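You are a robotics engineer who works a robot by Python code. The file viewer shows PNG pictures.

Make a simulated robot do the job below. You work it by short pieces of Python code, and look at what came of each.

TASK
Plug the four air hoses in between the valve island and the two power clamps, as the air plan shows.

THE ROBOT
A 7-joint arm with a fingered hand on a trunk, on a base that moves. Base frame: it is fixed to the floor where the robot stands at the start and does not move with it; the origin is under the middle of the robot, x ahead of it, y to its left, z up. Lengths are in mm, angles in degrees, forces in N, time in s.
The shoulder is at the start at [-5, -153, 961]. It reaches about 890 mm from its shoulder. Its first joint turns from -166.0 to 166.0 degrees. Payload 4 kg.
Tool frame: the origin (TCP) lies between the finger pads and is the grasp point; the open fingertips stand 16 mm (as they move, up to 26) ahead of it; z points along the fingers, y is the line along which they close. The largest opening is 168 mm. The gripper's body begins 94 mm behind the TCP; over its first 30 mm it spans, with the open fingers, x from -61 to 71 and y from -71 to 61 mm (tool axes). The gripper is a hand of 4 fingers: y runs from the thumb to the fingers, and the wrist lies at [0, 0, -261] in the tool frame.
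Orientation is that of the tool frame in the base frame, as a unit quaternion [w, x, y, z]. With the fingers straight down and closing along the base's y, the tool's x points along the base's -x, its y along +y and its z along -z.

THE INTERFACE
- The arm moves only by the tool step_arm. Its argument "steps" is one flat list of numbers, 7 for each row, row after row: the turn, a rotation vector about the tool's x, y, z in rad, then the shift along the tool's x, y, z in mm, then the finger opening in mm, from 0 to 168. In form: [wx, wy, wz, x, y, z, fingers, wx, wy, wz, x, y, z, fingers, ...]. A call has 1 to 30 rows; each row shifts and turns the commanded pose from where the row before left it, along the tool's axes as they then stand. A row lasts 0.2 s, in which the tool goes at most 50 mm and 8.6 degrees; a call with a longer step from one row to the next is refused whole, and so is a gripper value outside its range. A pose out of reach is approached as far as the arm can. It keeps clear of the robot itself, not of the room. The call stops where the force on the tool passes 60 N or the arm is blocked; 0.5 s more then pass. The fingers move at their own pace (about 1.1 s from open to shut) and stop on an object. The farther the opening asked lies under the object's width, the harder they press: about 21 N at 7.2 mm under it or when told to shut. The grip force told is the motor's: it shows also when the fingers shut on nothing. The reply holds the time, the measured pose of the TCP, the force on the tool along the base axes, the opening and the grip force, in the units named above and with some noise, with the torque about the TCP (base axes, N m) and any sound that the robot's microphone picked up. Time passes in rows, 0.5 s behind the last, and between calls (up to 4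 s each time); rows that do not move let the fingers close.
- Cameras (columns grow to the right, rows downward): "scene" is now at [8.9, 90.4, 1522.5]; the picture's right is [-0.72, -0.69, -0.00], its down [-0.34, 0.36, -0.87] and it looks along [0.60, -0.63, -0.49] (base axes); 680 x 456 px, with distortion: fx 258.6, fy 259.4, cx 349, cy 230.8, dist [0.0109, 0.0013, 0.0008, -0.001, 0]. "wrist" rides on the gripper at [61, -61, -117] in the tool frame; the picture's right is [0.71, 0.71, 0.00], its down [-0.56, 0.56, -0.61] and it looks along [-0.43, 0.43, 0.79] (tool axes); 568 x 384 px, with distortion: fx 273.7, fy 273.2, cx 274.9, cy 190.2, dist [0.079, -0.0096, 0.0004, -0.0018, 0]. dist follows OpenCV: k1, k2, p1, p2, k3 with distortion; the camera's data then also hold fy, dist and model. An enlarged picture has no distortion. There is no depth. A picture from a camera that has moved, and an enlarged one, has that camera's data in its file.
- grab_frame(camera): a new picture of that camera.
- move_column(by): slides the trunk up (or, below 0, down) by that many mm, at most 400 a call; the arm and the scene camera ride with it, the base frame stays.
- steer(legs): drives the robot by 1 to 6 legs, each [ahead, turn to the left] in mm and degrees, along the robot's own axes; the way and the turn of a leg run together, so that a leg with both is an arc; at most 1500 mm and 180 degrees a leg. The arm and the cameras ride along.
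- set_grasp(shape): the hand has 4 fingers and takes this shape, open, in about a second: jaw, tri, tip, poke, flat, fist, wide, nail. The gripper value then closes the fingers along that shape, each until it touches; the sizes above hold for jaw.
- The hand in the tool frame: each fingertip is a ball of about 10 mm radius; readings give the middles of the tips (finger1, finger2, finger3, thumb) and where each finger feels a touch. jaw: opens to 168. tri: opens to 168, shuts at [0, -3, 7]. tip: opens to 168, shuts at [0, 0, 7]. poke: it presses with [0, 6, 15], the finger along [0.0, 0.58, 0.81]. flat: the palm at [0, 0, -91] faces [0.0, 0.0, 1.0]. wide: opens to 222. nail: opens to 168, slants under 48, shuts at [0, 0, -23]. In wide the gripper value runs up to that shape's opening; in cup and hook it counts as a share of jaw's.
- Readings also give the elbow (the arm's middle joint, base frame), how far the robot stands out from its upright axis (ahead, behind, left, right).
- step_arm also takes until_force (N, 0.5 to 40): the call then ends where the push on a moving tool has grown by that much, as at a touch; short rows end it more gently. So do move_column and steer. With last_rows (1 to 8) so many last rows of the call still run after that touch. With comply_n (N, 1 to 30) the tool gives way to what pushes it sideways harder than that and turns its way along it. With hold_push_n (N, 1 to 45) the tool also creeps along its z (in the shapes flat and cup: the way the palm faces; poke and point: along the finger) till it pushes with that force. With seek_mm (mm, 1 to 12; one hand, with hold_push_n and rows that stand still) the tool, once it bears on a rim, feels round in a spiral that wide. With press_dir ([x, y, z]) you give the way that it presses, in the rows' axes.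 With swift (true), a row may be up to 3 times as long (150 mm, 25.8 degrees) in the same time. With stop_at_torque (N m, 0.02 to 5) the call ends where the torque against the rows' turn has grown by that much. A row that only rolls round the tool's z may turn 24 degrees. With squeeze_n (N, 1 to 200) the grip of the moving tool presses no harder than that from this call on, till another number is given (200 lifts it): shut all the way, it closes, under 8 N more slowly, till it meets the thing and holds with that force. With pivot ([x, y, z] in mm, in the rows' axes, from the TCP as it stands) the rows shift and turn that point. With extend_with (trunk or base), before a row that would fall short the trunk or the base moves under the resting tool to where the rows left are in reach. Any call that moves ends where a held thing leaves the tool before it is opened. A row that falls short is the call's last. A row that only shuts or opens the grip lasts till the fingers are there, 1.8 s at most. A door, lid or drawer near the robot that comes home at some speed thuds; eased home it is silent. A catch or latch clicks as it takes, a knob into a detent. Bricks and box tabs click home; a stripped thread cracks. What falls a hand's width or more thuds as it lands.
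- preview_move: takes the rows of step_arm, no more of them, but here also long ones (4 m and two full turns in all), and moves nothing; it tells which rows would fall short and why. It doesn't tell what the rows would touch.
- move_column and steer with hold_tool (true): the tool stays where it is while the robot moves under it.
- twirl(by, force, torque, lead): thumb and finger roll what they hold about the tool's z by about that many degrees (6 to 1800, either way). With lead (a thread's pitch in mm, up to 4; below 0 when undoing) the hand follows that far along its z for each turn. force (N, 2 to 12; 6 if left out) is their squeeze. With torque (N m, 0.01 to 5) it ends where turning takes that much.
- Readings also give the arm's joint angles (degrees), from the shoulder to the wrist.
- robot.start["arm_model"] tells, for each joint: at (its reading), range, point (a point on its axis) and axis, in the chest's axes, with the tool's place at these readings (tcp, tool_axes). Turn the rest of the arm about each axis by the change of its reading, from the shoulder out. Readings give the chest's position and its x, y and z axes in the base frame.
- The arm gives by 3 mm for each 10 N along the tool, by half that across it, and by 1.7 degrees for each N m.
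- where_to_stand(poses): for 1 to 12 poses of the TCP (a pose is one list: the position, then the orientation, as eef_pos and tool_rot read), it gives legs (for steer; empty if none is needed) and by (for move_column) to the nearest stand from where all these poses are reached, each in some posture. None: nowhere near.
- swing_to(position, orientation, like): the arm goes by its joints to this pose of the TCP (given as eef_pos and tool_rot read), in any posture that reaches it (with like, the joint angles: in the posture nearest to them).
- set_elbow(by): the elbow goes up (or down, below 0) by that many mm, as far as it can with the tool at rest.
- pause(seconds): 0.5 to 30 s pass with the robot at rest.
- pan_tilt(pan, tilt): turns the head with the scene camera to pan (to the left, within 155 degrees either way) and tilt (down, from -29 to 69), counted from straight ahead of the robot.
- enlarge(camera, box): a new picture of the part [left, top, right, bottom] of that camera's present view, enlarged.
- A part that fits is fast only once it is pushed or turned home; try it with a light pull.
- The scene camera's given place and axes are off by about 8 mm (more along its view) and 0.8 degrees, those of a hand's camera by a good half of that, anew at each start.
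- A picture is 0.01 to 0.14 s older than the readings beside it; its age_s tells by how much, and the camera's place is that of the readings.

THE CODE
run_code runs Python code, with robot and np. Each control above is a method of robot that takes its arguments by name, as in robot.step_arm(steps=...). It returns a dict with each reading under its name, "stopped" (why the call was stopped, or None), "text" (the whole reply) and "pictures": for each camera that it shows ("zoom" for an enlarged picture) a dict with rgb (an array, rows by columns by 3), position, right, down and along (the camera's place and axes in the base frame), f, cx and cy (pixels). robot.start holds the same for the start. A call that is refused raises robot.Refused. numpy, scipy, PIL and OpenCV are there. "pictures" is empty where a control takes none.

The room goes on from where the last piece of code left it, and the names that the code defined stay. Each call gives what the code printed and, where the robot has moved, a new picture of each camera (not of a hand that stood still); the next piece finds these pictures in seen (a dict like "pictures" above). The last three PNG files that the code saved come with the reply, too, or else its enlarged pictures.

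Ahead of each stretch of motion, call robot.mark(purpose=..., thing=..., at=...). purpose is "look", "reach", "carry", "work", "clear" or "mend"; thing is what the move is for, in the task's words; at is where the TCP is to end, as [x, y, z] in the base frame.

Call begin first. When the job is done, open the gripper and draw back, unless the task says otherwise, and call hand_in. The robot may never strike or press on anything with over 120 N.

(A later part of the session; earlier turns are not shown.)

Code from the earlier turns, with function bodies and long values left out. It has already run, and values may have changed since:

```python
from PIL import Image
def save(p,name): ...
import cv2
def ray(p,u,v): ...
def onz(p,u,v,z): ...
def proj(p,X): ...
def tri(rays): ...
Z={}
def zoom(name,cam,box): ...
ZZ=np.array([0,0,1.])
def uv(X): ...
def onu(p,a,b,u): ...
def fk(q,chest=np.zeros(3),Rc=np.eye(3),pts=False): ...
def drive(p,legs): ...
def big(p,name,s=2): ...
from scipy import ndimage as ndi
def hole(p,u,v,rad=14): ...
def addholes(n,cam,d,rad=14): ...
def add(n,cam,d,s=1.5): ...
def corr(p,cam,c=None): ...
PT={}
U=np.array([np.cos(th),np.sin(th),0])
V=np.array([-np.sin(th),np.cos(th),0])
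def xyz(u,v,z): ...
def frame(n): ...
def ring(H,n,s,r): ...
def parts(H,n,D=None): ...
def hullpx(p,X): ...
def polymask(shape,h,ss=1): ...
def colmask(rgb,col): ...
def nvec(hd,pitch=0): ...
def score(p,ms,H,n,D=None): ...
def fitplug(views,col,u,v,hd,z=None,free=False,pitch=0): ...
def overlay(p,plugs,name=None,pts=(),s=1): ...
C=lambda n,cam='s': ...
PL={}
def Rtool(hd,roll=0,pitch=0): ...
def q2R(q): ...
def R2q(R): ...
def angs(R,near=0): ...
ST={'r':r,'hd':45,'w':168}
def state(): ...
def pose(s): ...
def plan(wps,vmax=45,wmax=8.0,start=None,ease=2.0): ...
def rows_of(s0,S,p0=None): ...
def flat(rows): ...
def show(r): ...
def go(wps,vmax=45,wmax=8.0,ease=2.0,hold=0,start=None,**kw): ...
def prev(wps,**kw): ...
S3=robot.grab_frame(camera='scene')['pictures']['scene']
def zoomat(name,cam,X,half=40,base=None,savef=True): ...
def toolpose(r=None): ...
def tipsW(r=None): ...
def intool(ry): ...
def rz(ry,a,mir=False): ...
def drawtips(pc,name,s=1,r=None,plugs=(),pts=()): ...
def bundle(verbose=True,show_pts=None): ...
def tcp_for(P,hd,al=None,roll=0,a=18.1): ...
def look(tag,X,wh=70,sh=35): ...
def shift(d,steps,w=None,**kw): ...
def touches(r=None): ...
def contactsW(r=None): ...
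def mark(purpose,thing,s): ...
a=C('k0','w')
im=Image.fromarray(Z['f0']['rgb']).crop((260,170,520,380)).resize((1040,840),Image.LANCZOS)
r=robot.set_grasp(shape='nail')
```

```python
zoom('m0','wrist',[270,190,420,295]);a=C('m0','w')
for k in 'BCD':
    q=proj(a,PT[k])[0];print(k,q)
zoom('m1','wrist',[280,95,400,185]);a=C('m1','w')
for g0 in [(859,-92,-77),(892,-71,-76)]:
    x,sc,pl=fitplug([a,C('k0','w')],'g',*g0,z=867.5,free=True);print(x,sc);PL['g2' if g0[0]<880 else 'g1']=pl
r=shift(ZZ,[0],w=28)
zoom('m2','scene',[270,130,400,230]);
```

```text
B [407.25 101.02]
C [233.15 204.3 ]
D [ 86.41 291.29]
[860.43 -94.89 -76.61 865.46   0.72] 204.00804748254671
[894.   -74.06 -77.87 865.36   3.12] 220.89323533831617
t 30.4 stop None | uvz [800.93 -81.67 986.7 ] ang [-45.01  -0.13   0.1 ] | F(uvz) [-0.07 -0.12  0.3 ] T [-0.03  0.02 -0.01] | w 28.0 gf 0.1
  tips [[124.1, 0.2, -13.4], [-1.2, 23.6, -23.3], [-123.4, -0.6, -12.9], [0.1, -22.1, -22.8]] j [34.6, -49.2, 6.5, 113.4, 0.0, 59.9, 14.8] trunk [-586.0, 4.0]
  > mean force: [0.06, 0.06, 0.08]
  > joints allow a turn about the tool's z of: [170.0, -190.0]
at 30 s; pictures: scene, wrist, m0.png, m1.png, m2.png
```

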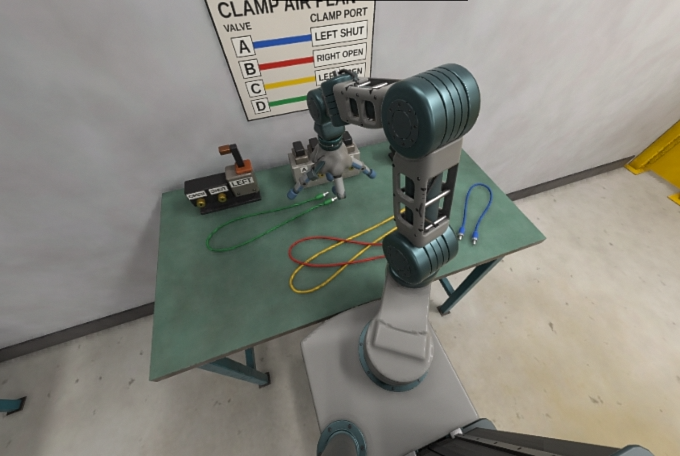

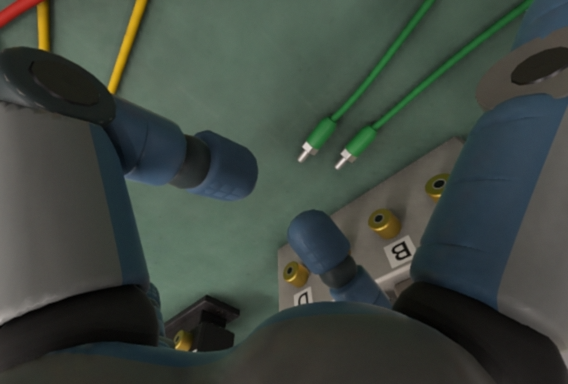

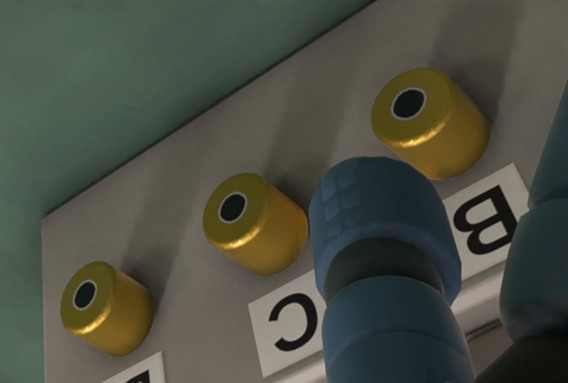

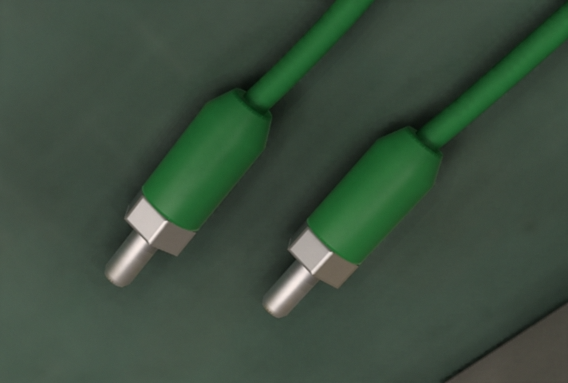

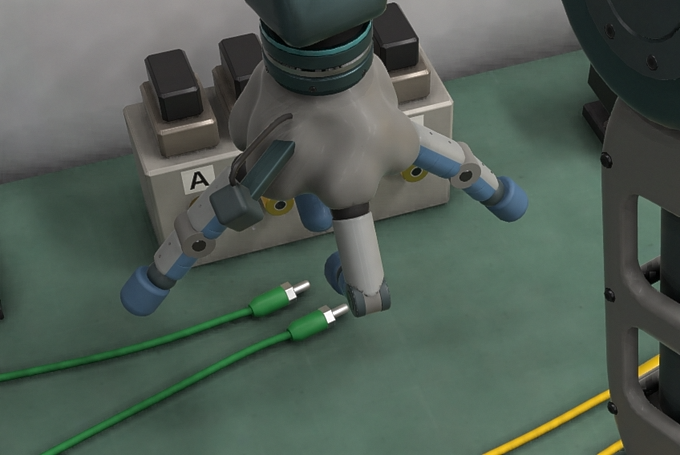

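```python
addholes('m0','w',dict(B=(408,103),C=(233,207),D=(85,294)),rad=26)
add('m1','w',dict(g2b=(117.5,277),g1b=(275,308)),2)
add('m2','s',dict(g1b=(307,285),g2b=(344,308)),2)
add('k0','w',dict(g2b=(226/2,484/2),g1b=(664/2,415/2)),3)
addholes('m2','s',dict(B=(281,205)),rad=10)
bundle()
def T3(*obs):
    X,e=tri([ray(C(n,c),a,b) for n,c,a,b in obs]);return uv(X),np.round(e,1)
print('L cyl top-left of face',T3(('e1','s',145,173),('b1','s',168,265),('a4','s',122,296),('c1','s',136,315)))
print('L label OPEN bl',T3(('e1','s',172,208),('b1','s',177,305),('a4','s',140,324),('c1','s',156,342)))
print('L screw1',T3(('e1','s',541,165),('b1','s',406,328),('a4','s',430,280),('c1','s',427,313)))
print('L label LEFT tl',T3(('e1','s',469,76),('b1','s',380,242),('a4','s',382,209),('c1','s',374,244)))
print('R screw1',T3(('e2','s',468,186),('b2','s',387,331),('a3','s',397,303),('c2','s',393,306)))
print('R label OPEN bl',T3(('e2','s',222,207),('b2','s',178,304),('a3','s',204,324),('c2','s',197,321)))
print('R head top-left front',T3(('e2','s',481,63),('b2','s',414,211),('a3','s',380,208),('c2','s',401,207)))
print('R cyl top front left',T3(('e2','s',221,155),('b2','s',186,255),('a3','s',195,280),('c2','s',195,279)))
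print('island label D bl',T3(('e0','s',472,141),('b0','s',433,224),('a2','s',458,170),('c0','s',465,198)))
print('island top right',T3(('e0','s',567,74),('b0','s',507,182),('a2','s',524,113),('c0','s',533,146)))
print('sol',T3(('c0','s',176,131),('b0','s',195,102),('a2','s',148,116),('e0','s',86,64)))
print('valve',T3(('c0','s',173,175),('b0','s',184,150),('a2','s',147,162),('e0','s',84,125)))
```

```text
m0 B [408.2 103.3] 613 | m0 C [232.3 207.2] 456 | m0 D [ 84.4 294.5] 344 | 
m2 B [280.  204.7] 58 | 
cost 12.7 n 214
s [ -0.59  -0.02  -0.07  14.02   9.27 -17.07] [0.06 0.05 0.03 0.9  1.13 0.54]
w [-0.12  0.46 -0.03 -1.34  0.68  3.68] [0.09 0.11 0.14 0.6  1.09 1.22]
A [932.9  -25.43 918.76] [0.92 0.83 1.31]
B [933.07 -80.41 918.64] [0.85 0.81 1.3 ]
C [ 933.04 -135.52  918.68] [0.71 0.8  1.25]
D [ 933.01 -190.57  918.73] [0.61 0.78 1.22]
LO [931.95 316.93 919.42] [1.86 0.79 1.68]
LS [932.06 251.96 919.35] [1.87 0.77 1.73]
RO [ 933.27 -403.17  918.58] [1.57 1.7  1.81]
RS [ 933.22 -468.14  918.6 ] [1.52 1.82 1.8 ]
b1 [ 568.34 -419.13  865.7 ] [0.94 0.99 1.67]
b2 [ 538.48 -450.56  866.41] [0.89 1.02 1.69]
g1 [896.44 -87.61 866.13] [0.68 0.85 1.46]
g1b [895.92 -86.82 867.08] [1.   1.14 1.36]
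g2 [858.5  -96.25 864.91] [0.54 0.79 1.13]
g2b [ 863.32 -107.65  866.54] [0.73 1.1  1.35]
r1 [ 617.07 -254.13  866.12] [1.05 0.94 1.67]
r2 [ 577.74 -247.13  866.42] [0.98 0.93 1.68]
y1 [ 736.04 -333.74  867.25] [1.31 1.08 1.76]
y2 [ 697.65 -344.58  867.12] [1.22 1.05 1.74]
a2 0.39 | a4 0.09 | a3 0.06 | b0 0.79 | b1 0.19 | b2 0.22 | c0 0.27 | c1 0.23 | c2 0.19 | d1 0.59 | a1 0.76 | a5 0.46 | b3 0.88 | c3 0.47 | d0 0.71 | e0 0.16 | e1 0.12 | e2 0.08 | f2 0.2 | f0 0.77 | gw 0.36 | m0 0.06 | m1 0.18 | m2 1.11 | k0 0.17 | 
L cyl top-left of face (array([946.49, 342.54, 959.68]), array([0.6, 1.4, 1.3, 0.6]))
L label OPEN bl (array([952.16, 344.16, 933.2 ]), array([0.2, 0.9, 1.1, 0.3]))
L screw1 (array([946.44, 201.81, 913.1 ]), array([0.1, 0.2, 0.3, 0.1]))
L label LEFT tl (array([947.14, 211.19, 969.74]), array([0.1, 0.6, 0.4, 0.2]))
R screw1 (array([ 947.68, -517.74,  912.29]), array([0.4, 0.1, 0.4, 0.3]))
R label OPEN bl (array([ 950.52, -377.28,  934.23]), array([0.4, 0.2, 0.6, 0.1]))
R head top-left front (array([ 951.25, -505.5 ,  983.36]), array([0.4, 1.4, 1.4, 0.3]))
R cyl top front left (array([ 953.2 , -373.27,  963.57]), array([0.7, 1. , 2.1, 0.7]))
island label D bl (array([ 955.26, -180.65,  929.85]), array([0.9, 0.6, 0.7, 1.2]))
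island top right (array([ 953.89, -226.65,  958.07]), array([0.2, 0.3, 0.3, 0.1]))
sol (array([ 967.66,  -11.56, 1012.01]), array([1. , 0.4, 0.7, 0.7]))
valve (array([966.19,  -5.  , 983.25]), array([1.5, 0.4, 0.6, 1.4]))
at 30 s; pictures: none, as the robot has not moved
```

```python
ZT=858.5;ZP=866.4
x,sc,(Hg,ng)=fitplug([C('m1','w'),C('k0','w')],'g',860,-94,-76.6,z=ZP);print(x,sc);hd=x[2]
r=robot.set_grasp(shape='jaw');ST['w']=168;show(r)
def graspstate(H,hd,z,s=24,al=40):
    t=tcp_for(H-s*nvec(hd),hd,al,a=16.5);t[2]=z;return t
g=graspstate(Hg,hd,912)
r=go([[825,-95,960,-60,0,20,60],g+[38]],vmax=30,wmax=7.5)
zoom('pre','wrist',[215,50,335,170]);a=C('pre','w');drawtips(a,'pre.png',1,plugs=[(Hg,ng)])
print(fitplug([a],'g',*x,z=ZP)[:2]);print([uv(t) for t in tipsW()])
```

```text
[859.93 -94.27 -76.71] 191.7645856305307
t 31.2 stop None | uvz [800.93 -81.67 986.6 ] ang [-45.01  -0.13   0.1 ] | F(uvz) [ 0.03 -0.1   0.5 ] T [-0.02 -0.04  0.  ] | w 165.6 gf 0.0
  tips [[94.7, 0.0, 5.8], [0.2, 88.4, 7.3], [-94.0, 1.0, 6.4], [0.0, -90.1, 8.1]] j [34.6, -49.2, 6.5, 113.4, 0.0, 59.9, 14.8] trunk [-586.0, 4.0]
t 33.6 stop None | uvz [854.49 -80.17 909.7 ] ang [-76.83  -0.03  40.02] | F(uvz) [ 0.39  0.1  -0.8 ] T [-0.05  0.02 -0.01] | w 40.3 gf 0.1
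  tips [[28.2, -0.1, 6.1], [0.2, 27.9, 5.8], [-26.9, -0.4, 5.3], [0.2, -26.9, 6.3]] j [10.6, -50.6, 34.4, 109.8, 51.8, 43.2, 37.6] trunk [-586.0, 4.0]
  > joints allow a turn about the tool's z of: [170.0, -210.0]
(array([858.76, -91.42, -77.87]), np.float64(54.26021262062248))
[array([871.24, -64.53, 892.17]), array([878.1 , -93.87, 917.86]), array([ 839.74, -101.87,  917.68]), array([833.69, -74.13, 892.54])]
at 34 s; pictures: scene, wrist, pre.png
```

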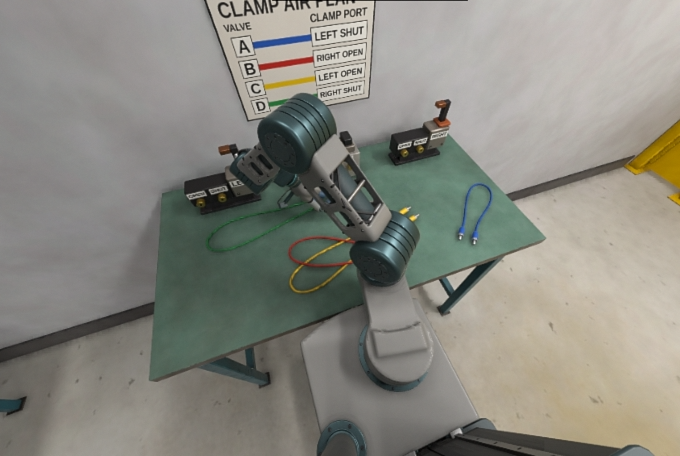

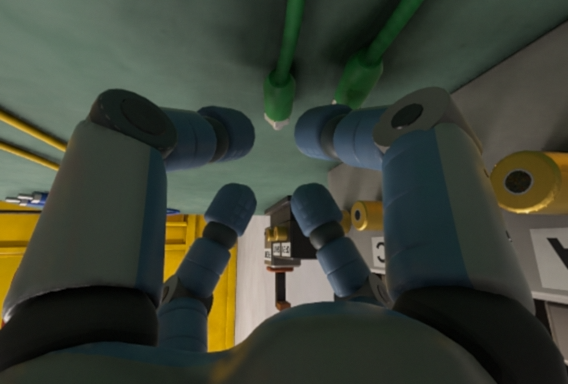

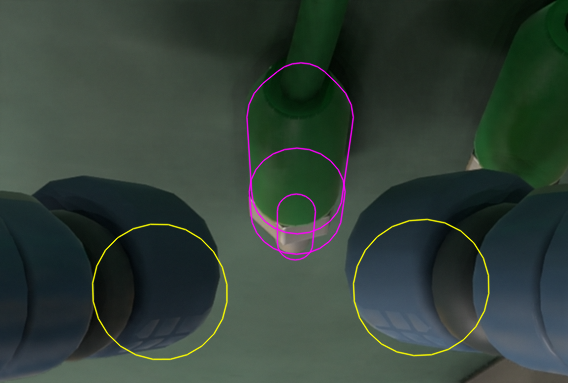

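```python
def moves(D,w=None,**kw):
    """list of world displacement vectors (one per row), optional per-row widths"""
    p,R=toolpose();w=ST['w'] if w is None else w;ws=list(w) if np.ndim(w) else [w]*len(D)
    r=robot.step_arm(steps=flat([[0,0,0,*(R.T@np.array(d,float)),x] for d,x in zip(D,ws)]),**kw);ST['w']=ws[-1];show(r);return r
def rep():
    print('  tipsW',[uv(t) for t in tipsW()]);print('  touchW',contactsW())
l=frame(nvec(hd))[1]
r=moves([-ZZ*6+l*0.8,-ZZ*7+l*0.7,-ZZ*5,-ZZ*3,-ZZ*2,-ZZ*1.5]);rep()
zoom('pre','wrist',[215,95,335,180]);
```

```text
t 35.4 stop None | uvz [855.6  -80.08 888.4 ] ang [-76.95  -0.25  39.8 ] | F(uvz) [-3.51  1.12 10.4 ] T [0.23 0.01 0.05] | w 38.0 gf 0.0
  tips [[25.2, 0.4, 5.8], [-0.3, 27.7, 6.6], [-29.0, 0.1, 6.7], [0.2, -26.9, 6.3]] j [10.9, -50.6, 37.4, 109.9, 49.2, 40.8, 40.8] trunk [-586.0, 4.0]
  > touch: [[45.3, 1.6, -6.2], -, -, [6.2, -27.8, 17.3]]
  > joints allow a turn about the tool's z of: [130.0, -210.0]
  tipsW [array([871.05, -66.43, 872.78]), array([878.88, -94.58, 896.07]), array([ 840.27, -104.32,  896.35]), array([834.84, -73.97, 871.23])]
  touchW [array([881.61, -45.51, 873.5 ]), None, None, array([839.14, -76.34, 859.67])]
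at 35 s; pictures: scene, wrist, pre.png
```

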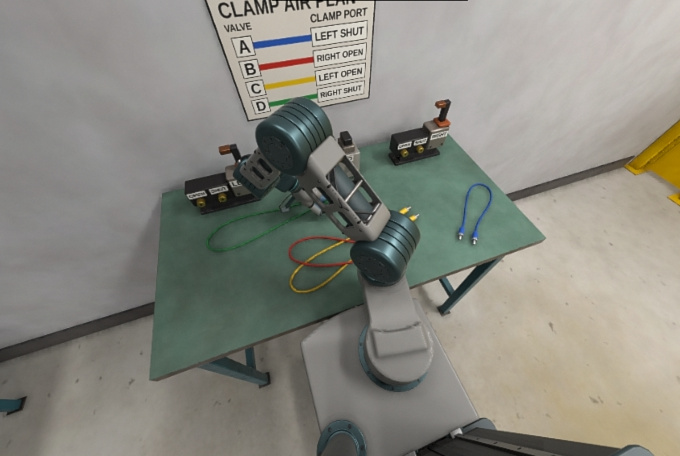

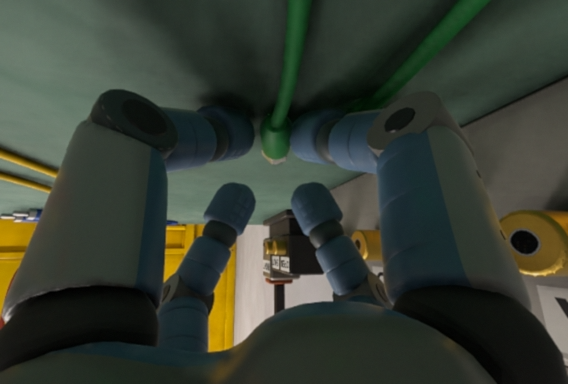

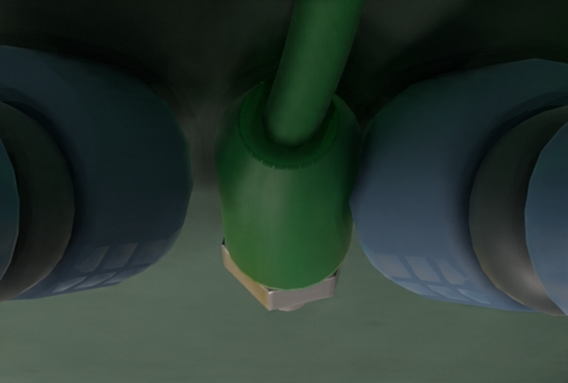

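```python
r=moves([-ZZ*0.7,-ZZ*0.7,-ZZ*0.6]+[ZZ*0]*7,w=0,squeeze_n=5);rep()
zoom('p1','wrist',[215,95,335,180]);
```

```text
t 37.8 stop None | uvz [855.74 -79.42 884.9 ] ang [-76.68   0.07  39.91] | F(uvz) [-0.38 -0.52  3.2 ] T [-0.01  0.01  0.02] | w 19.3 gf 4.9
  tips [[21.6, 0.5, 4.7], [-0.4, 10.5, 7.1], [-10.8, -0.8, 6.7], [0.0, -19.7, 5.1]] j [10.7, -50.4, 38.1, 109.6, 49.3, 40.7, 40.9] trunk [-586.0, 4.0]
  > mean force: [-0.54, -0.57, 3.33]
  > touch: [[15.7, -5.9, 5.1], -, -, [5.8, -19.4, 9.7]]
  > joints allow a turn about the tool's z of: [130.0, -210.0]
  tipsW [array([869.  , -67.63, 871.71]), array([865.09, -87.97, 884.39]), array([849.98, -90.77, 884.3 ]), array([840.46, -75.41, 872.06])]
  touchW [array([860.53, -69.61, 871.18]), None, None, array([844.65, -74.38, 866.04])]
at 38 s; pictures: scene, wrist, p1.png
```

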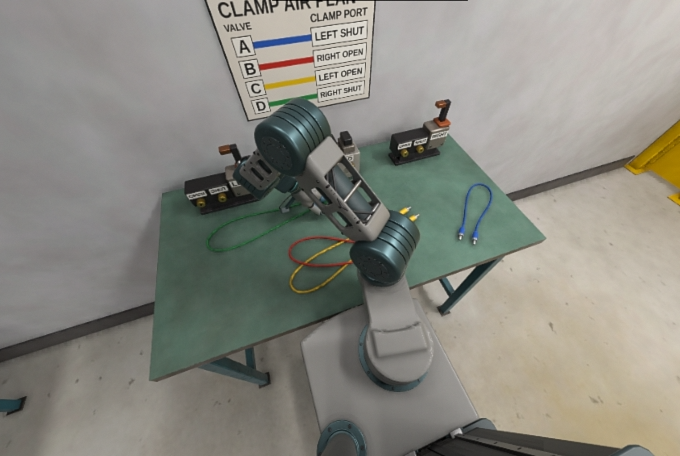

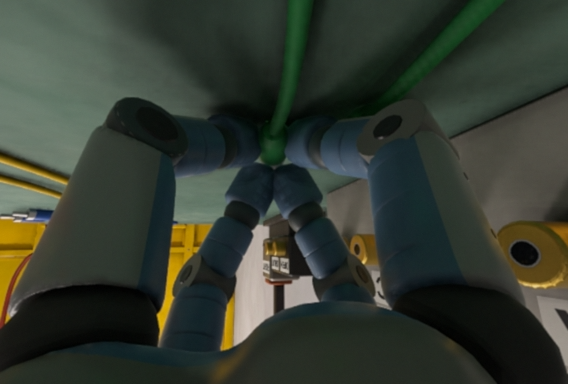

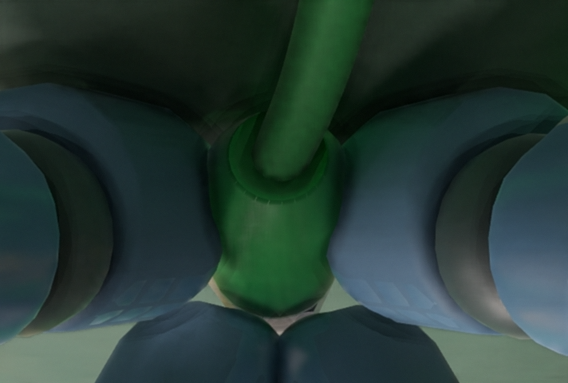

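```python
mark('carry','green hose to RIGHT SHUT',[905,-468,935])
r=moves([ZZ*3,ZZ*4,ZZ*4,ZZ*3]);rep()
zoom('p2','wrist',[215,95,335,180]);
```

```text
t 38.8 stop None | uvz [855.9  -79.27 897.9 ] ang [-76.68   0.07  39.91] | F(uvz) [-1.01  1.07 -1.1 ] T [-0.01  0.02 -0.01] | w 18.9 gf 2.7
  tips [[21.1, 0.3, 6.0], [0.0, 11.4, 7.6], [-10.8, -0.8, 6.7], [0.7, -22.4, 5.7]] j [10.4, -50.2, 36.1, 109.7, 50.6, 42.0, 39.1] trunk [-586.0, 4.0]
  > touch: [[16.5, -4.9, 6.7], -, -, [5.9, -18.4, 7.5]]
  > joints allow a turn about the tool's z of: [170.0, -210.0]
  tipsW [array([868.91, -68.56, 883.85]), array([866.29, -88.18, 897.23]), array([850.15, -90.62, 897.3 ]), array([838.92, -74.16, 883.06])]
  touchW [array([862.19, -70.28, 883.04]), None, None, array([845.36, -73.16, 881.13])]
at 39 s; pictures: scene, wrist, p2.png
```

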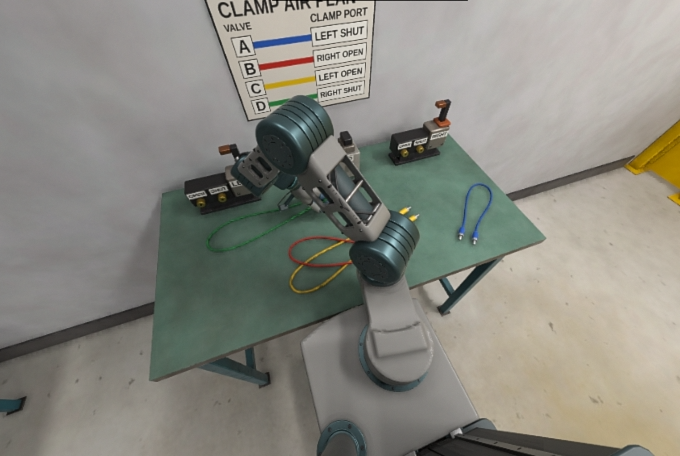

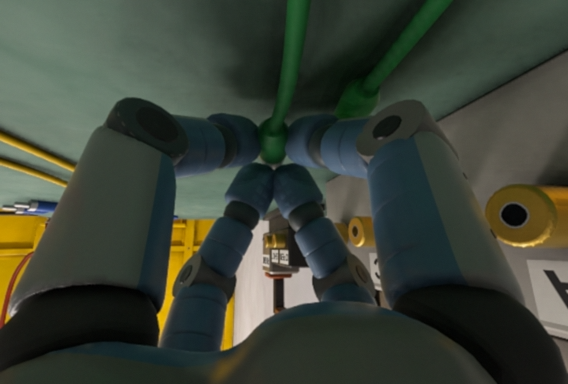

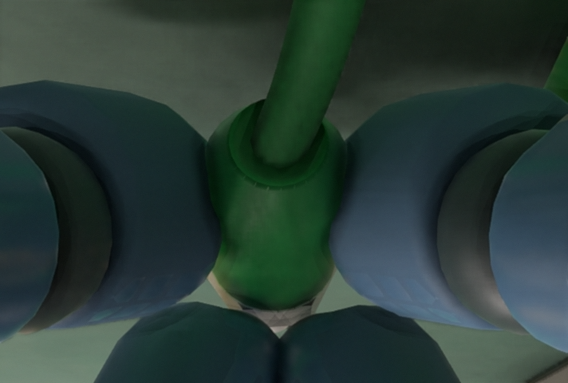

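```python
r=robot.pause(seconds=1.5);show(r);rep()
zoom('p3','wrist',[215,95,335,180]);
```

```text
t 40.3 stop None | uvz [855.93 -79.37 897.8 ] ang [-76.7    0.01  40.01] | F(uvz) [ 0.23  0.68 -0.1 ] T [ 0.02  0.01 -0.01] | w 18.9 gf 3.3
  tips [[21.1, 0.3, 6.0], [0.0, 11.4, 7.6], [-10.8, -0.8, 6.7], [0.7, -22.4, 5.7]] j [10.4, -50.2, 36.1, 109.7, 50.6, 42.0, 39.1] trunk [-586.0, 4.0]
  > mean force: [0.13, 0.1, -0.15]
  > touch: [[17.5, -6.3, 6.4], -, -, [6.1, -18.2, 7.5]]
  tipsW [array([868.95, -68.68, 883.75]), array([866.32, -88.28, 897.16]), array([850.18, -90.72, 897.22]), array([838.96, -74.29, 882.94])]
  touchW [array([861.62, -69.01, 882.08]), None, None, array([845.68, -73.22, 881.01])]
at 40 s; pictures: scene, wrist, p3.png
```

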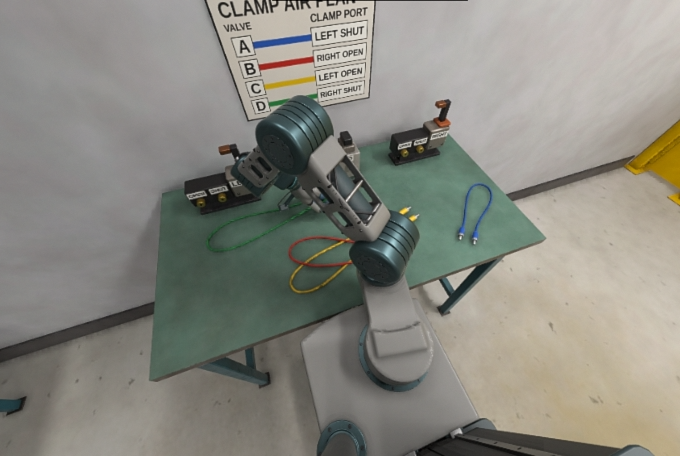

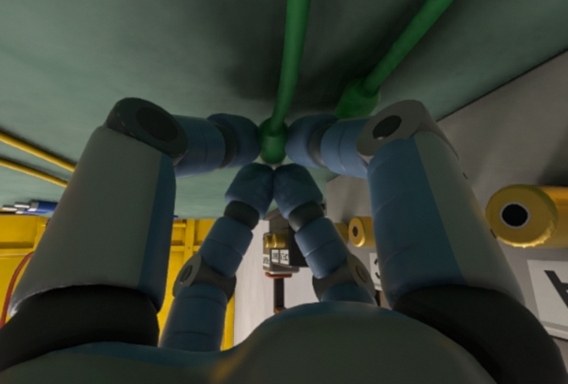

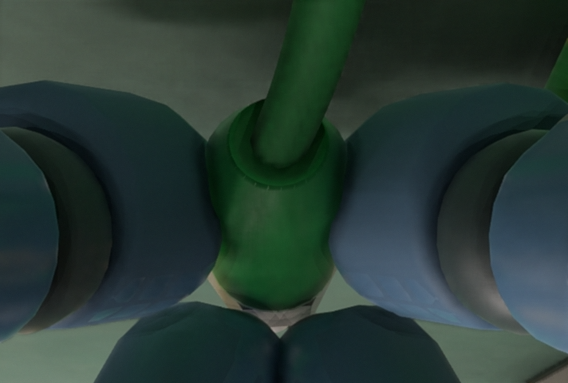

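```python
r=moves([ZZ*2,ZZ*2,ZZ*0,ZZ*0,ZZ*0],squeeze_n=8);rep()
zoom('p4','wrist',[215,95,335,180]);
```

```text
t 41.8 stop None | uvz [855.14 -77.61 901.2 ] ang [-76.7    0.01  40.01] | F(uvz) [ 0.05 -0.19  0.1 ] T [-0.03 -0.04  0.02] | w 18.9 gf 3.6
  tips [[21.1, 0.8, 5.0], [-0.5, 9.7, 6.8], [-10.8, -0.8, 6.7], [0.7, -22.4, 5.7]] j [10.3, -50.3, 35.5, 109.8, 50.9, 42.4, 38.7] trunk [-586.0, 4.0]
  > mean force: [-0.01, 0.15, -0.34]
  > touch: [[15.9, -6.5, 7.6], -, -, [5.8, -16.4, 8.5]]
  > joints allow a turn about the tool's z of: [170.0, -210.0]
  tipsW [array([868.42, -66.48, 888.14]), array([863.75, -85.75, 900.63]), array([849.4 , -88.96, 900.62]), array([838.17, -72.53, 886.34])]
  touchW [array([859.94, -69.03, 885.19]), None, None, array([846.34, -72.95, 884.6 ])]
at 42 s; pictures: scene, wrist, p4.png
```

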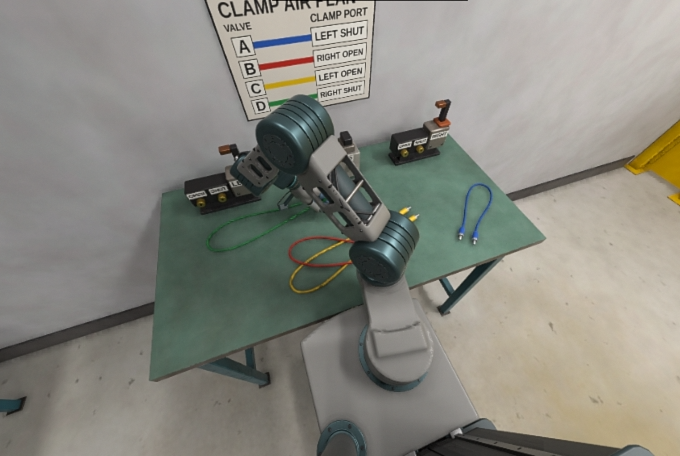

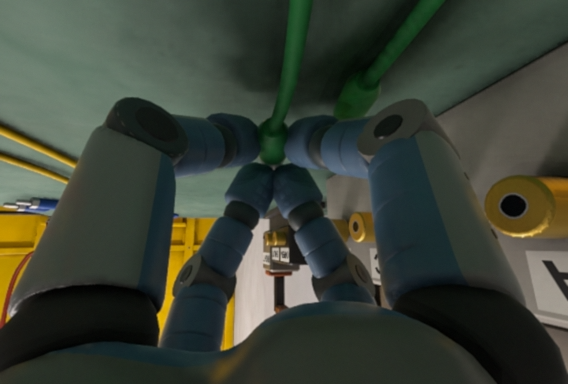

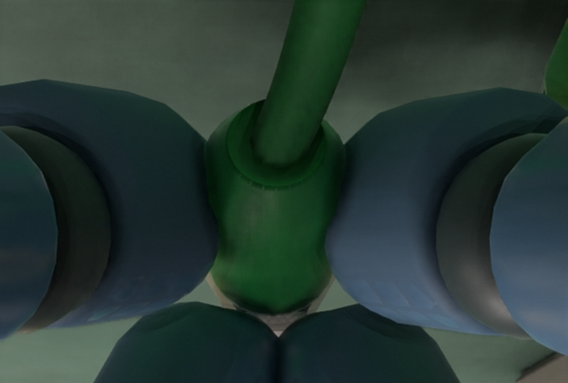

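```python
def pin(u,v,z,hd,al=40,roll=0,w=0): return tcp_for(xyz(u,v,z),hd,al,roll,a=15.3)+[w]
r=go([pin(848,-95,905,-75),pin(830,-220,930,-55),pin(815,-400,928,-18),pin(822,-468,921,0)],vmax=24,wmax=5);rep()
zoom('p5','wrist',[215,95,335,180]);
```

```text
t 46.4 stop None | uvz [ 828.58 -470.5   935.9 ] ang [ 0.1   0.02 39.83] | F(uvz) [-0.68  0.23  0.2 ] T [0.04 0.01 0.  ] | w 16.5 gf 4.1
  tips [[19.1, 0.5, 5.4], [-0.5, 9.7, 6.8], [-10.7, 0.0, 8.0], [0.4, -19.5, 4.8]] j [84.9, -42.4, 30.0, 106.0, -26.1, 11.1, -74.7] trunk [-586.0, 4.0]
  > joints allow a turn about the tool's z of: [260.0, -100.0]
  tipsW [array([ 821.91, -456.65,  923.32]), array([ 838.46, -463.98,  935.3 ]), array([ 839.52, -478.05,  934.61]), array([ 820.87, -484.02,  923.2 ])]
  touchW []
at 47 s; pictures: scene, wrist, p5.png
```

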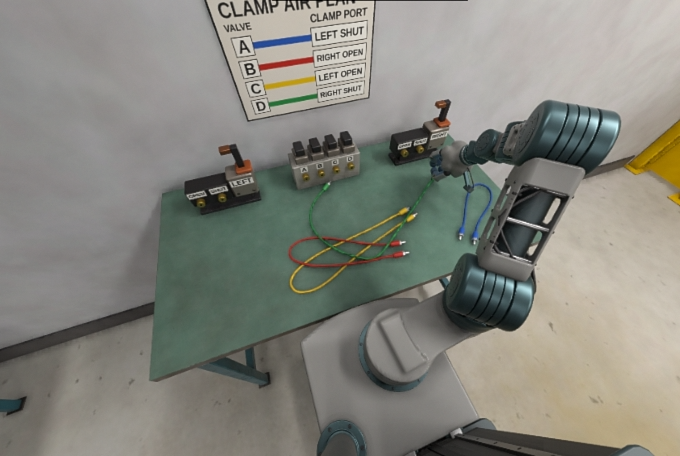

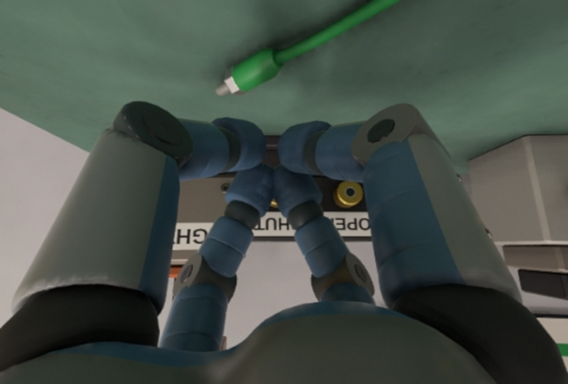

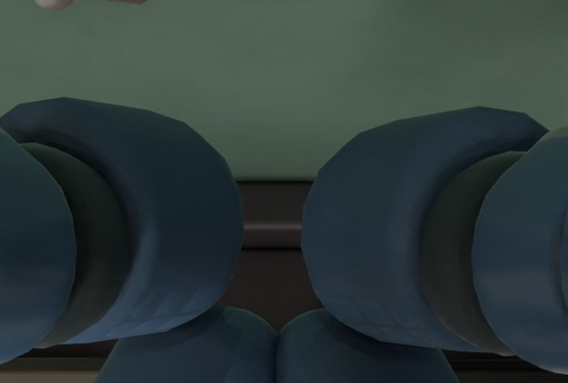

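```python
S4=seen['scene'];zoom('n0','scene',[275,140,465,285]);zoom('n1','wrist',[190,0,400,120]);zoom('n2','wrist',[160,160,390,260]);big(Z['n0'],'n0.png')
```

```text
at 47 s; pictures: n1.png, n2.png, n0.png
```

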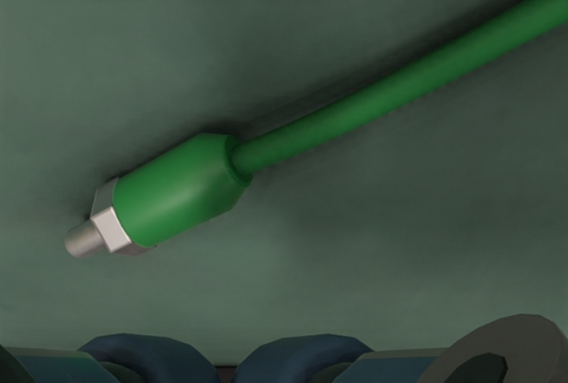

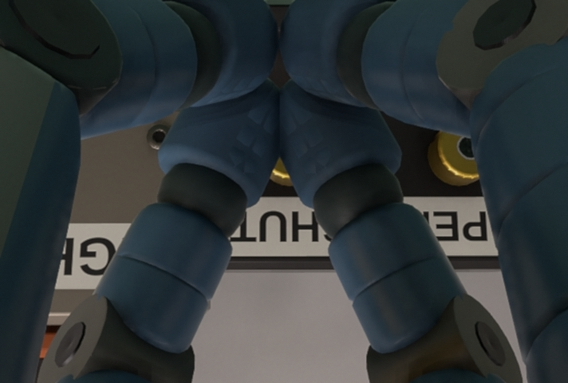

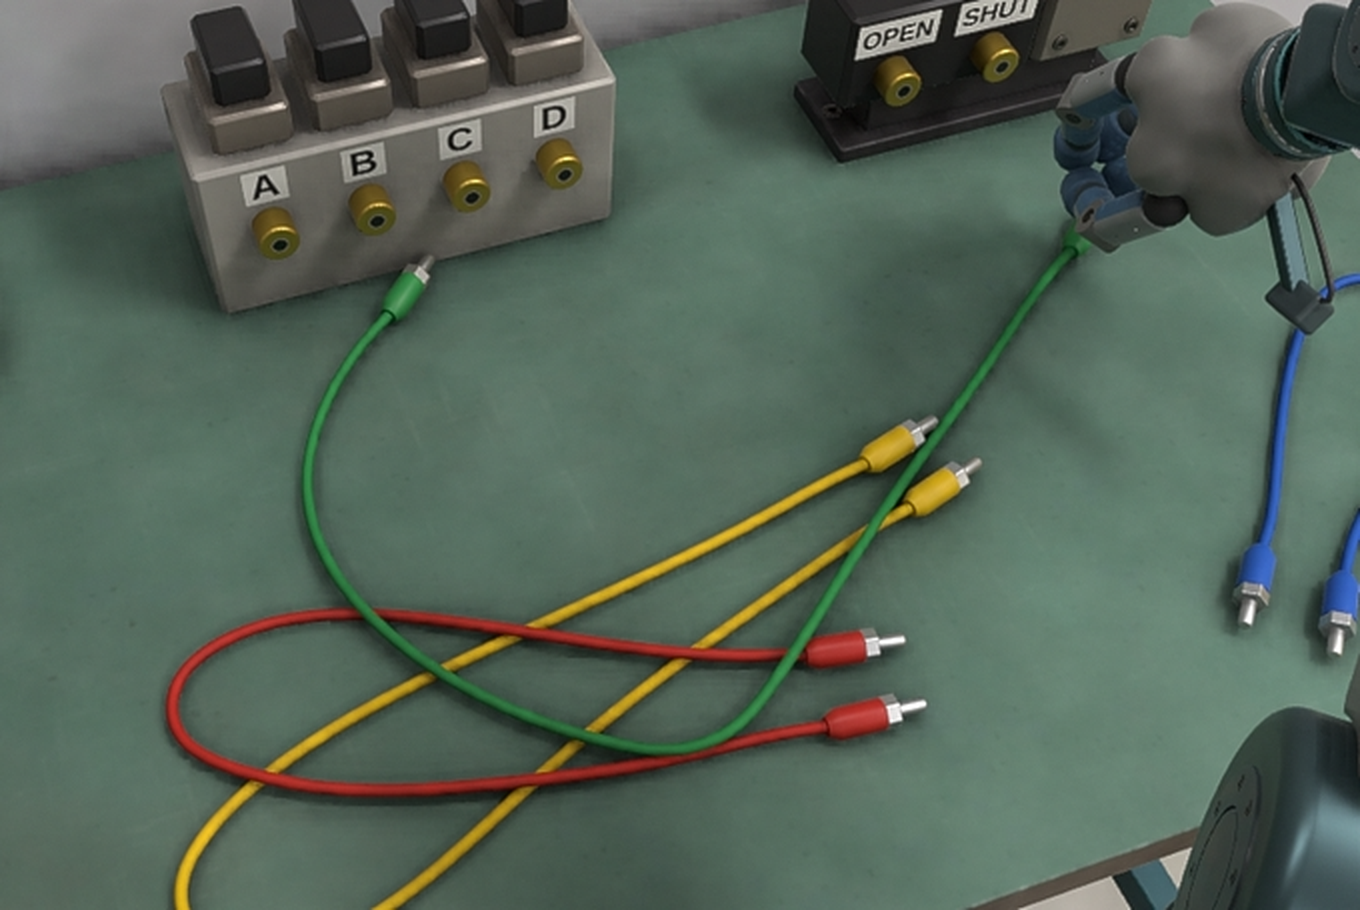

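```python
from scipy.interpolate import splprep,splev
from scipy.sparse import coo_matrix
from scipy.sparse.csgraph import dijkstra
U0,U1,V0,V1=440,1010,-720,500
def ortho(pics,z=None,res=1.0):
    z=ZT+4 if z is None else z
    uu,vv=np.meshgrid(np.arange(U1,U0,-res),np.arange(V1,V0,-res),indexing='ij')
    X=uu[...,None]*U+vv[...,None]*V+z*ZZ;out=np.zeros(uu.shape+(3,),np.uint8);X=X.reshape(-1,3)
    for p in pics:
        d=X-p['position'];c=np.stack([d@p['right'],d@p['down'],d@p['along']],1);x=c[:,0]/c[:,2];y=c[:,1]/c[:,2]
        if p.get('dist') is not None:
            k1,k2,p1,p2,k3=p['dist'];r2=x*x+y*y;k=1+k1*r2+k2*r2*r2
            x,y=x*k+2*p1*x*y+p2*(r2+2*x*x),y*k+p1*(r2+2*y*y)+2*p2*x*y
        mx=(x*p['f']+p['cx']).reshape(uu.shape).astype(np.float32);my=(y*p.get('fy',p['f'])+p['cy']).reshape(uu.shape).astype(np.float32)
        h,w=p['rgb'].shape[:2];ok=(mx>0)&(my>0)&(mx<w-1)&(my<h-1)&(c[:,2].reshape(uu.shape)>0)
        out[ok]=cv2.remap(p['rgb'],mx,my,cv2.INTER_CUBIC)[ok]
    return out
def grid(im):
    im=im.copy()
    for u in range(500,1001,100): cv2.line(im,(0,U1-u),(12,U1-u),(255,255,255));cv2.putText(im,str(u),(14,U1-u+4),0,.4,(255,255,255))
    for v in range(-700,500,100):
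        cv2.putText(im,str(v),(V1-v-12,im.shape[0]-6),0,.4,(255,255,255))
        for u in range(500,1001,100): cv2.drawMarker(im,(V1-v,U1-u),(255,255,255),cv2.MARKER_CROSS,5)
    return im
def trace(im,col,a,b,step=12):
    m=ndi.gaussian_filter(colmask(im,col),1.2)[::2,::2];cost=1/(0.02+m**2);h,w=m.shape;idx=np.arange(h*w).reshape(h,w);I=[];J=[];Wt=[]
    for di,dj in [(0,1),(1,0),(1,1),(1,-1),(1,2),(2,1),(1,-2),(2,-1)]:
        s0=(slice(0,h-di),slice(max(0,-dj),w-max(0,dj)));s1=(slice(di,h),slice(max(0,dj),w-max(0,-dj)))
        I.append(idx[s0].ravel());J.append(idx[s1].ravel());Wt.append(((cost[s0]+cost[s1])*np.hypot(di,dj)).ravel())
    G=coo_matrix((np.concatenate(Wt),(np.concatenate(I),np.concatenate(J))),(h*w,h*w)).tocsr()
    f=lambda q:idx[int((U1-q[0])/2),int((V1-q[1])/2)]
    pts=[a]+b if isinstance(b,list) else [a,b];path=[]
    for s_,e_ in zip(pts[:-1],pts[1:]):
        _,pr=dijkstra(G,False,f(s_),return_predecessors=True);k=f(e_);seg=[]
        while k>=0: seg.append(k);k=pr[k]
        path+=seg[::-1][(1 if path else 0):]
    P=np.array([[U1-2*(k//w),V1-2*(k%w)] for k in path],float)
    tck,_=splprep(P.T,s=len(P)*0.9,k=4);Q=np.array(splev(np.linspace(0,1,2000),tck)).T
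    return Q
def resamp(Q,n):
    s=np.r_[0,np.cumsum(np.linalg.norm(np.diff(Q,axis=0),axis=1))];t=np.linspace(0,s[-1],n+1)
    return np.stack([np.interp(t,s,Q[:,i]) for i in range(Q.shape[1])],1),s[-1]
def topview(tag='top',extra=()):
    S=robot.grab_frame(camera='scene')['pictures']['scene'];pics=[corr(S,'s')]
    for b in ([150,170,350,304],[150,260,350,394],[310,140,510,274],[320,200,560,361]):
        pics.append(corr(robot.enlarge(camera='scene',box=b)['pictures']['zoom'],'s'))
    im=ortho(pics+list(extra));Image.fromarray(grid(im)).save(tag+'.png');return im
O0=ortho([corr(S3,'s'),C('z1'),C('z2'),C('a7'),C('b3'),C('b4')]);Image.fromarray(grid(O0)).save('top0.png')
O1=topview('top1')
```

```text
Traceback (most recent call last):
  File "code39", line 49, in <module>
    O0=ortho([corr(S3,'s'),C('z1'),C('z2'),C('a7'),C('b3'),C('b4')]);Image.fromarray(grid(O0)).save('top0.png')
                           ~^^^^^^
  File "code13", line 55, in <lambda>
    C=lambda n,cam='s':corr(Z[n],cam)
                            ~^^^
KeyError: 'z1'
at 47 s; pictures: none, as the robot has not moved
```

```python
O0=ortho([corr(S3,'s'),C('a7'),C('a6'),C('b3'),C('b4')]);Image.fromarray(grid(O0)).save('top0.png')
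O1=topview('top1')
```

```text
at 47 s; pictures: top0.png, top1.png
```

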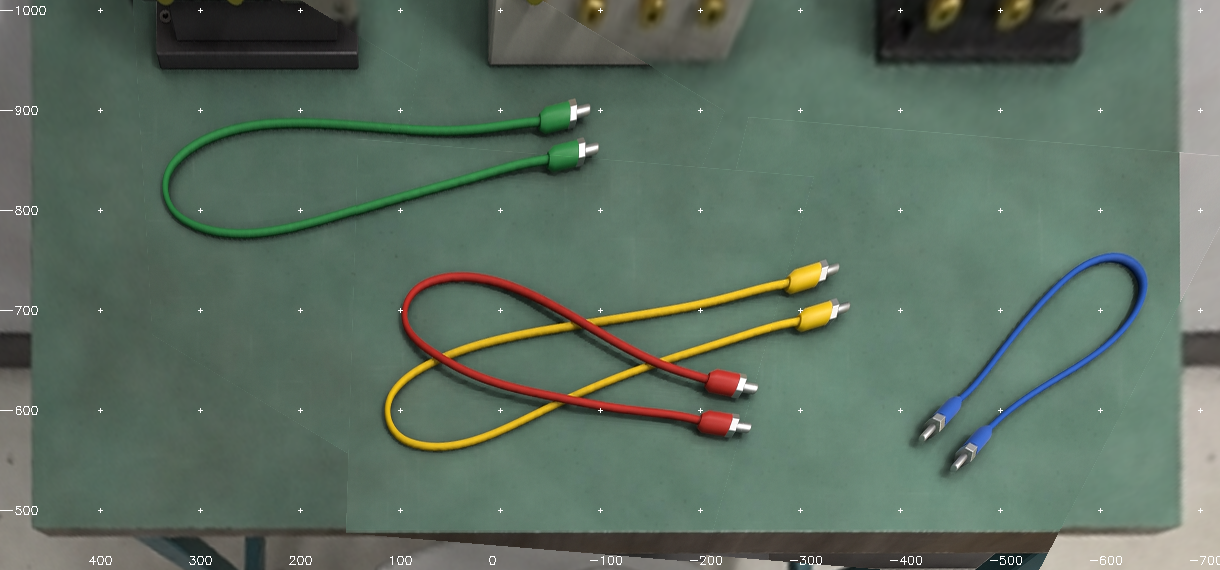

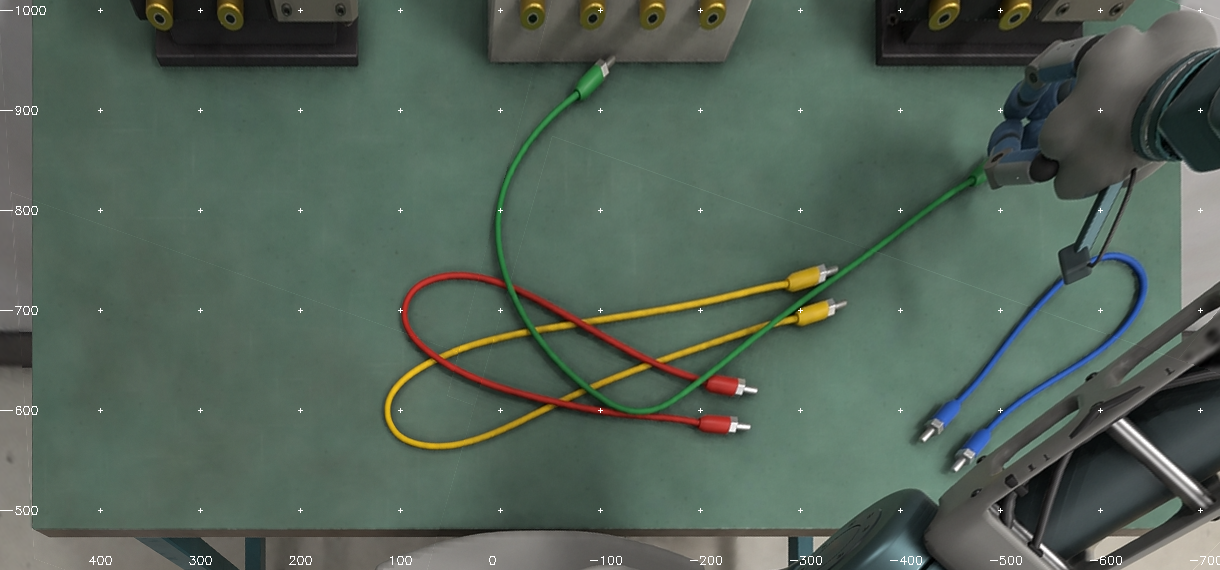

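```python
HO={}
HO['g0']=trace(O0,'g',(890,-38),[(880,260),(825,334),(778,260),(848,-46)])
HO['g1']=trace(O1,'g',(916,-79),[(780,1),(600,-135),(830,-474)])
HO['r0']=trace(O0,'r',(631,-206),[(733,40),(690,96),(615,-40),(589,-198)])
HO['y0']=trace(O0,'y',(726,-286),[(670,10),(600,113),(565,60),(689,-297)])
HO['b0']=trace(O0,'b',(578,-492),[(700,-635),(752,-615),(700,-538),(610,-459)])
for k,Q in HO.items():
    P,L=resamp(Q,22);a=np.degrees(np.unwrap(np.arctan2(*np.diff(P,axis=0).T[::-1])));print(k,round(L),np.round(np.diff(a)).astype(int))
x,sc,pl=fitplug([C('n1','w')],'g',852,-503,-52,z=ZP);print(x,sc);PL['g2']=pl;overlay(C('n1','w'),[pl],'n1.png')
a=zoomat('n3','scene',[xyz(930,-90,866)],25);x,sc,pl=fitplug([a],'g',940,-105,-42,z=ZP);print(x,sc);PL['g1']=pl;overlay(a,[pl],'n3.png');
```

```text
g0 811 [-5 -5 -4 -2  1  3  4 11 20 35 58 32 21 10  3  1  1  1  0 -1 -3]
g1 818 [11 12 15 16 13 10  9 10 12 19 30 19  5  0 -3 -2  0  1  1 -1 -5]
r0 666 [-5 -4 -3 -1  1  4  7 11 21 34 52 36 14  8  4  3  2  2  1  0 -2]
y0 882 [ 0 -2 -2 -1  1  2  3  6 13 41 65 42 16  8  1 -2 -3 -2 -1  0 -2]
b0 473 [-11  -6  -3  -1   2   5   7  11  22  36  37  33  23  14   5   1   1   2   1  -2  -7]
[ 849.64 -498.21  -51.61] 267.92083583949335
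[ 938.21 -101.14  -42.35] 259.4849159024802
at 47 s; pictures: n1.png, n3.png
```

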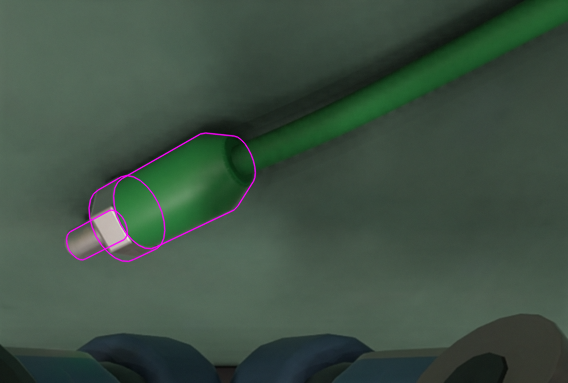

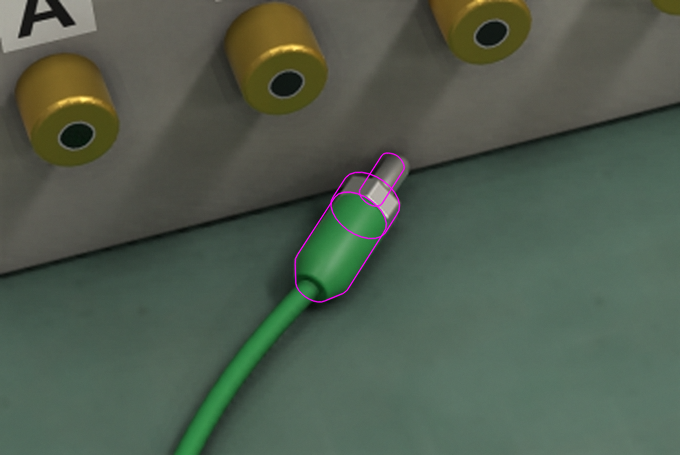

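```python
def graspstate(H,hd,z,s=23,al=40,a=12):
    t=tcp_for(H-s*nvec(hd),hd,al,a=a);t[2]=z;return t
Hg,ng=PL['g2'];hd=-51.6
g=graspstate(Hg,hd,912);print(g)
mark('mend','green hose, first plug: pick it up again',g[:2]+[888])
r=go([g+[42]],vmax=30,wmax=7.5,squeeze_n=200,hold=1)
def lateral(H,hd,tag='pre',col='g',z=None):
    a=zoomat(tag,'wrist',[H-15*nvec(hd),tipsW()[[0,3]].mean(0)],75)
    x,sc,pl=fitplug([a],col,*uv(H)[:2],hd,z=H[2] if z is None else z);drawtips(a,tag+'.png',1,plugs=[pl])
    p,R=toolpose();n,l,_=frame(nvec(state()[3]));c=pl[0]-23*pl[1]
    print('fit',x,round(sc),'plug left of TCP line by',round((c-p)@l,2),'ahead',round((c-p)@n,2));return (c-p)@l
lateral(Hg,hd)
```

```text
[np.float64(838.5475395645958), np.float64(-484.21153352290924), 912, -51.6, 0, 40]
t 49.5 stop None | uvz [ 841.73 -482.38  912.2 ] ang [-51.77  -0.25  40.09] | F(uvz) [0.62 0.38 0.2 ] T [ 0.03 -0.02  0.02] | w 41.9 gf 0.1
  tips [[30.8, 0.5, 7.0], [-0.5, 30.3, 7.8], [-29.8, -0.2, 6.7], [0.0, -30.7, 7.4]] j [63.9, -46.2, 26.6, 117.4, 21.0, 1.0, -18.0] trunk [-586.0, 4.0]
  > joints allow a turn about the tool's z of: [190.0, -150.0]
fit [ 847.5  -496.34  -52.46] 143 plug left of TCP line by -3.82 ahead -8.46
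at 50 s; pictures: scene, wrist, pre.png
```

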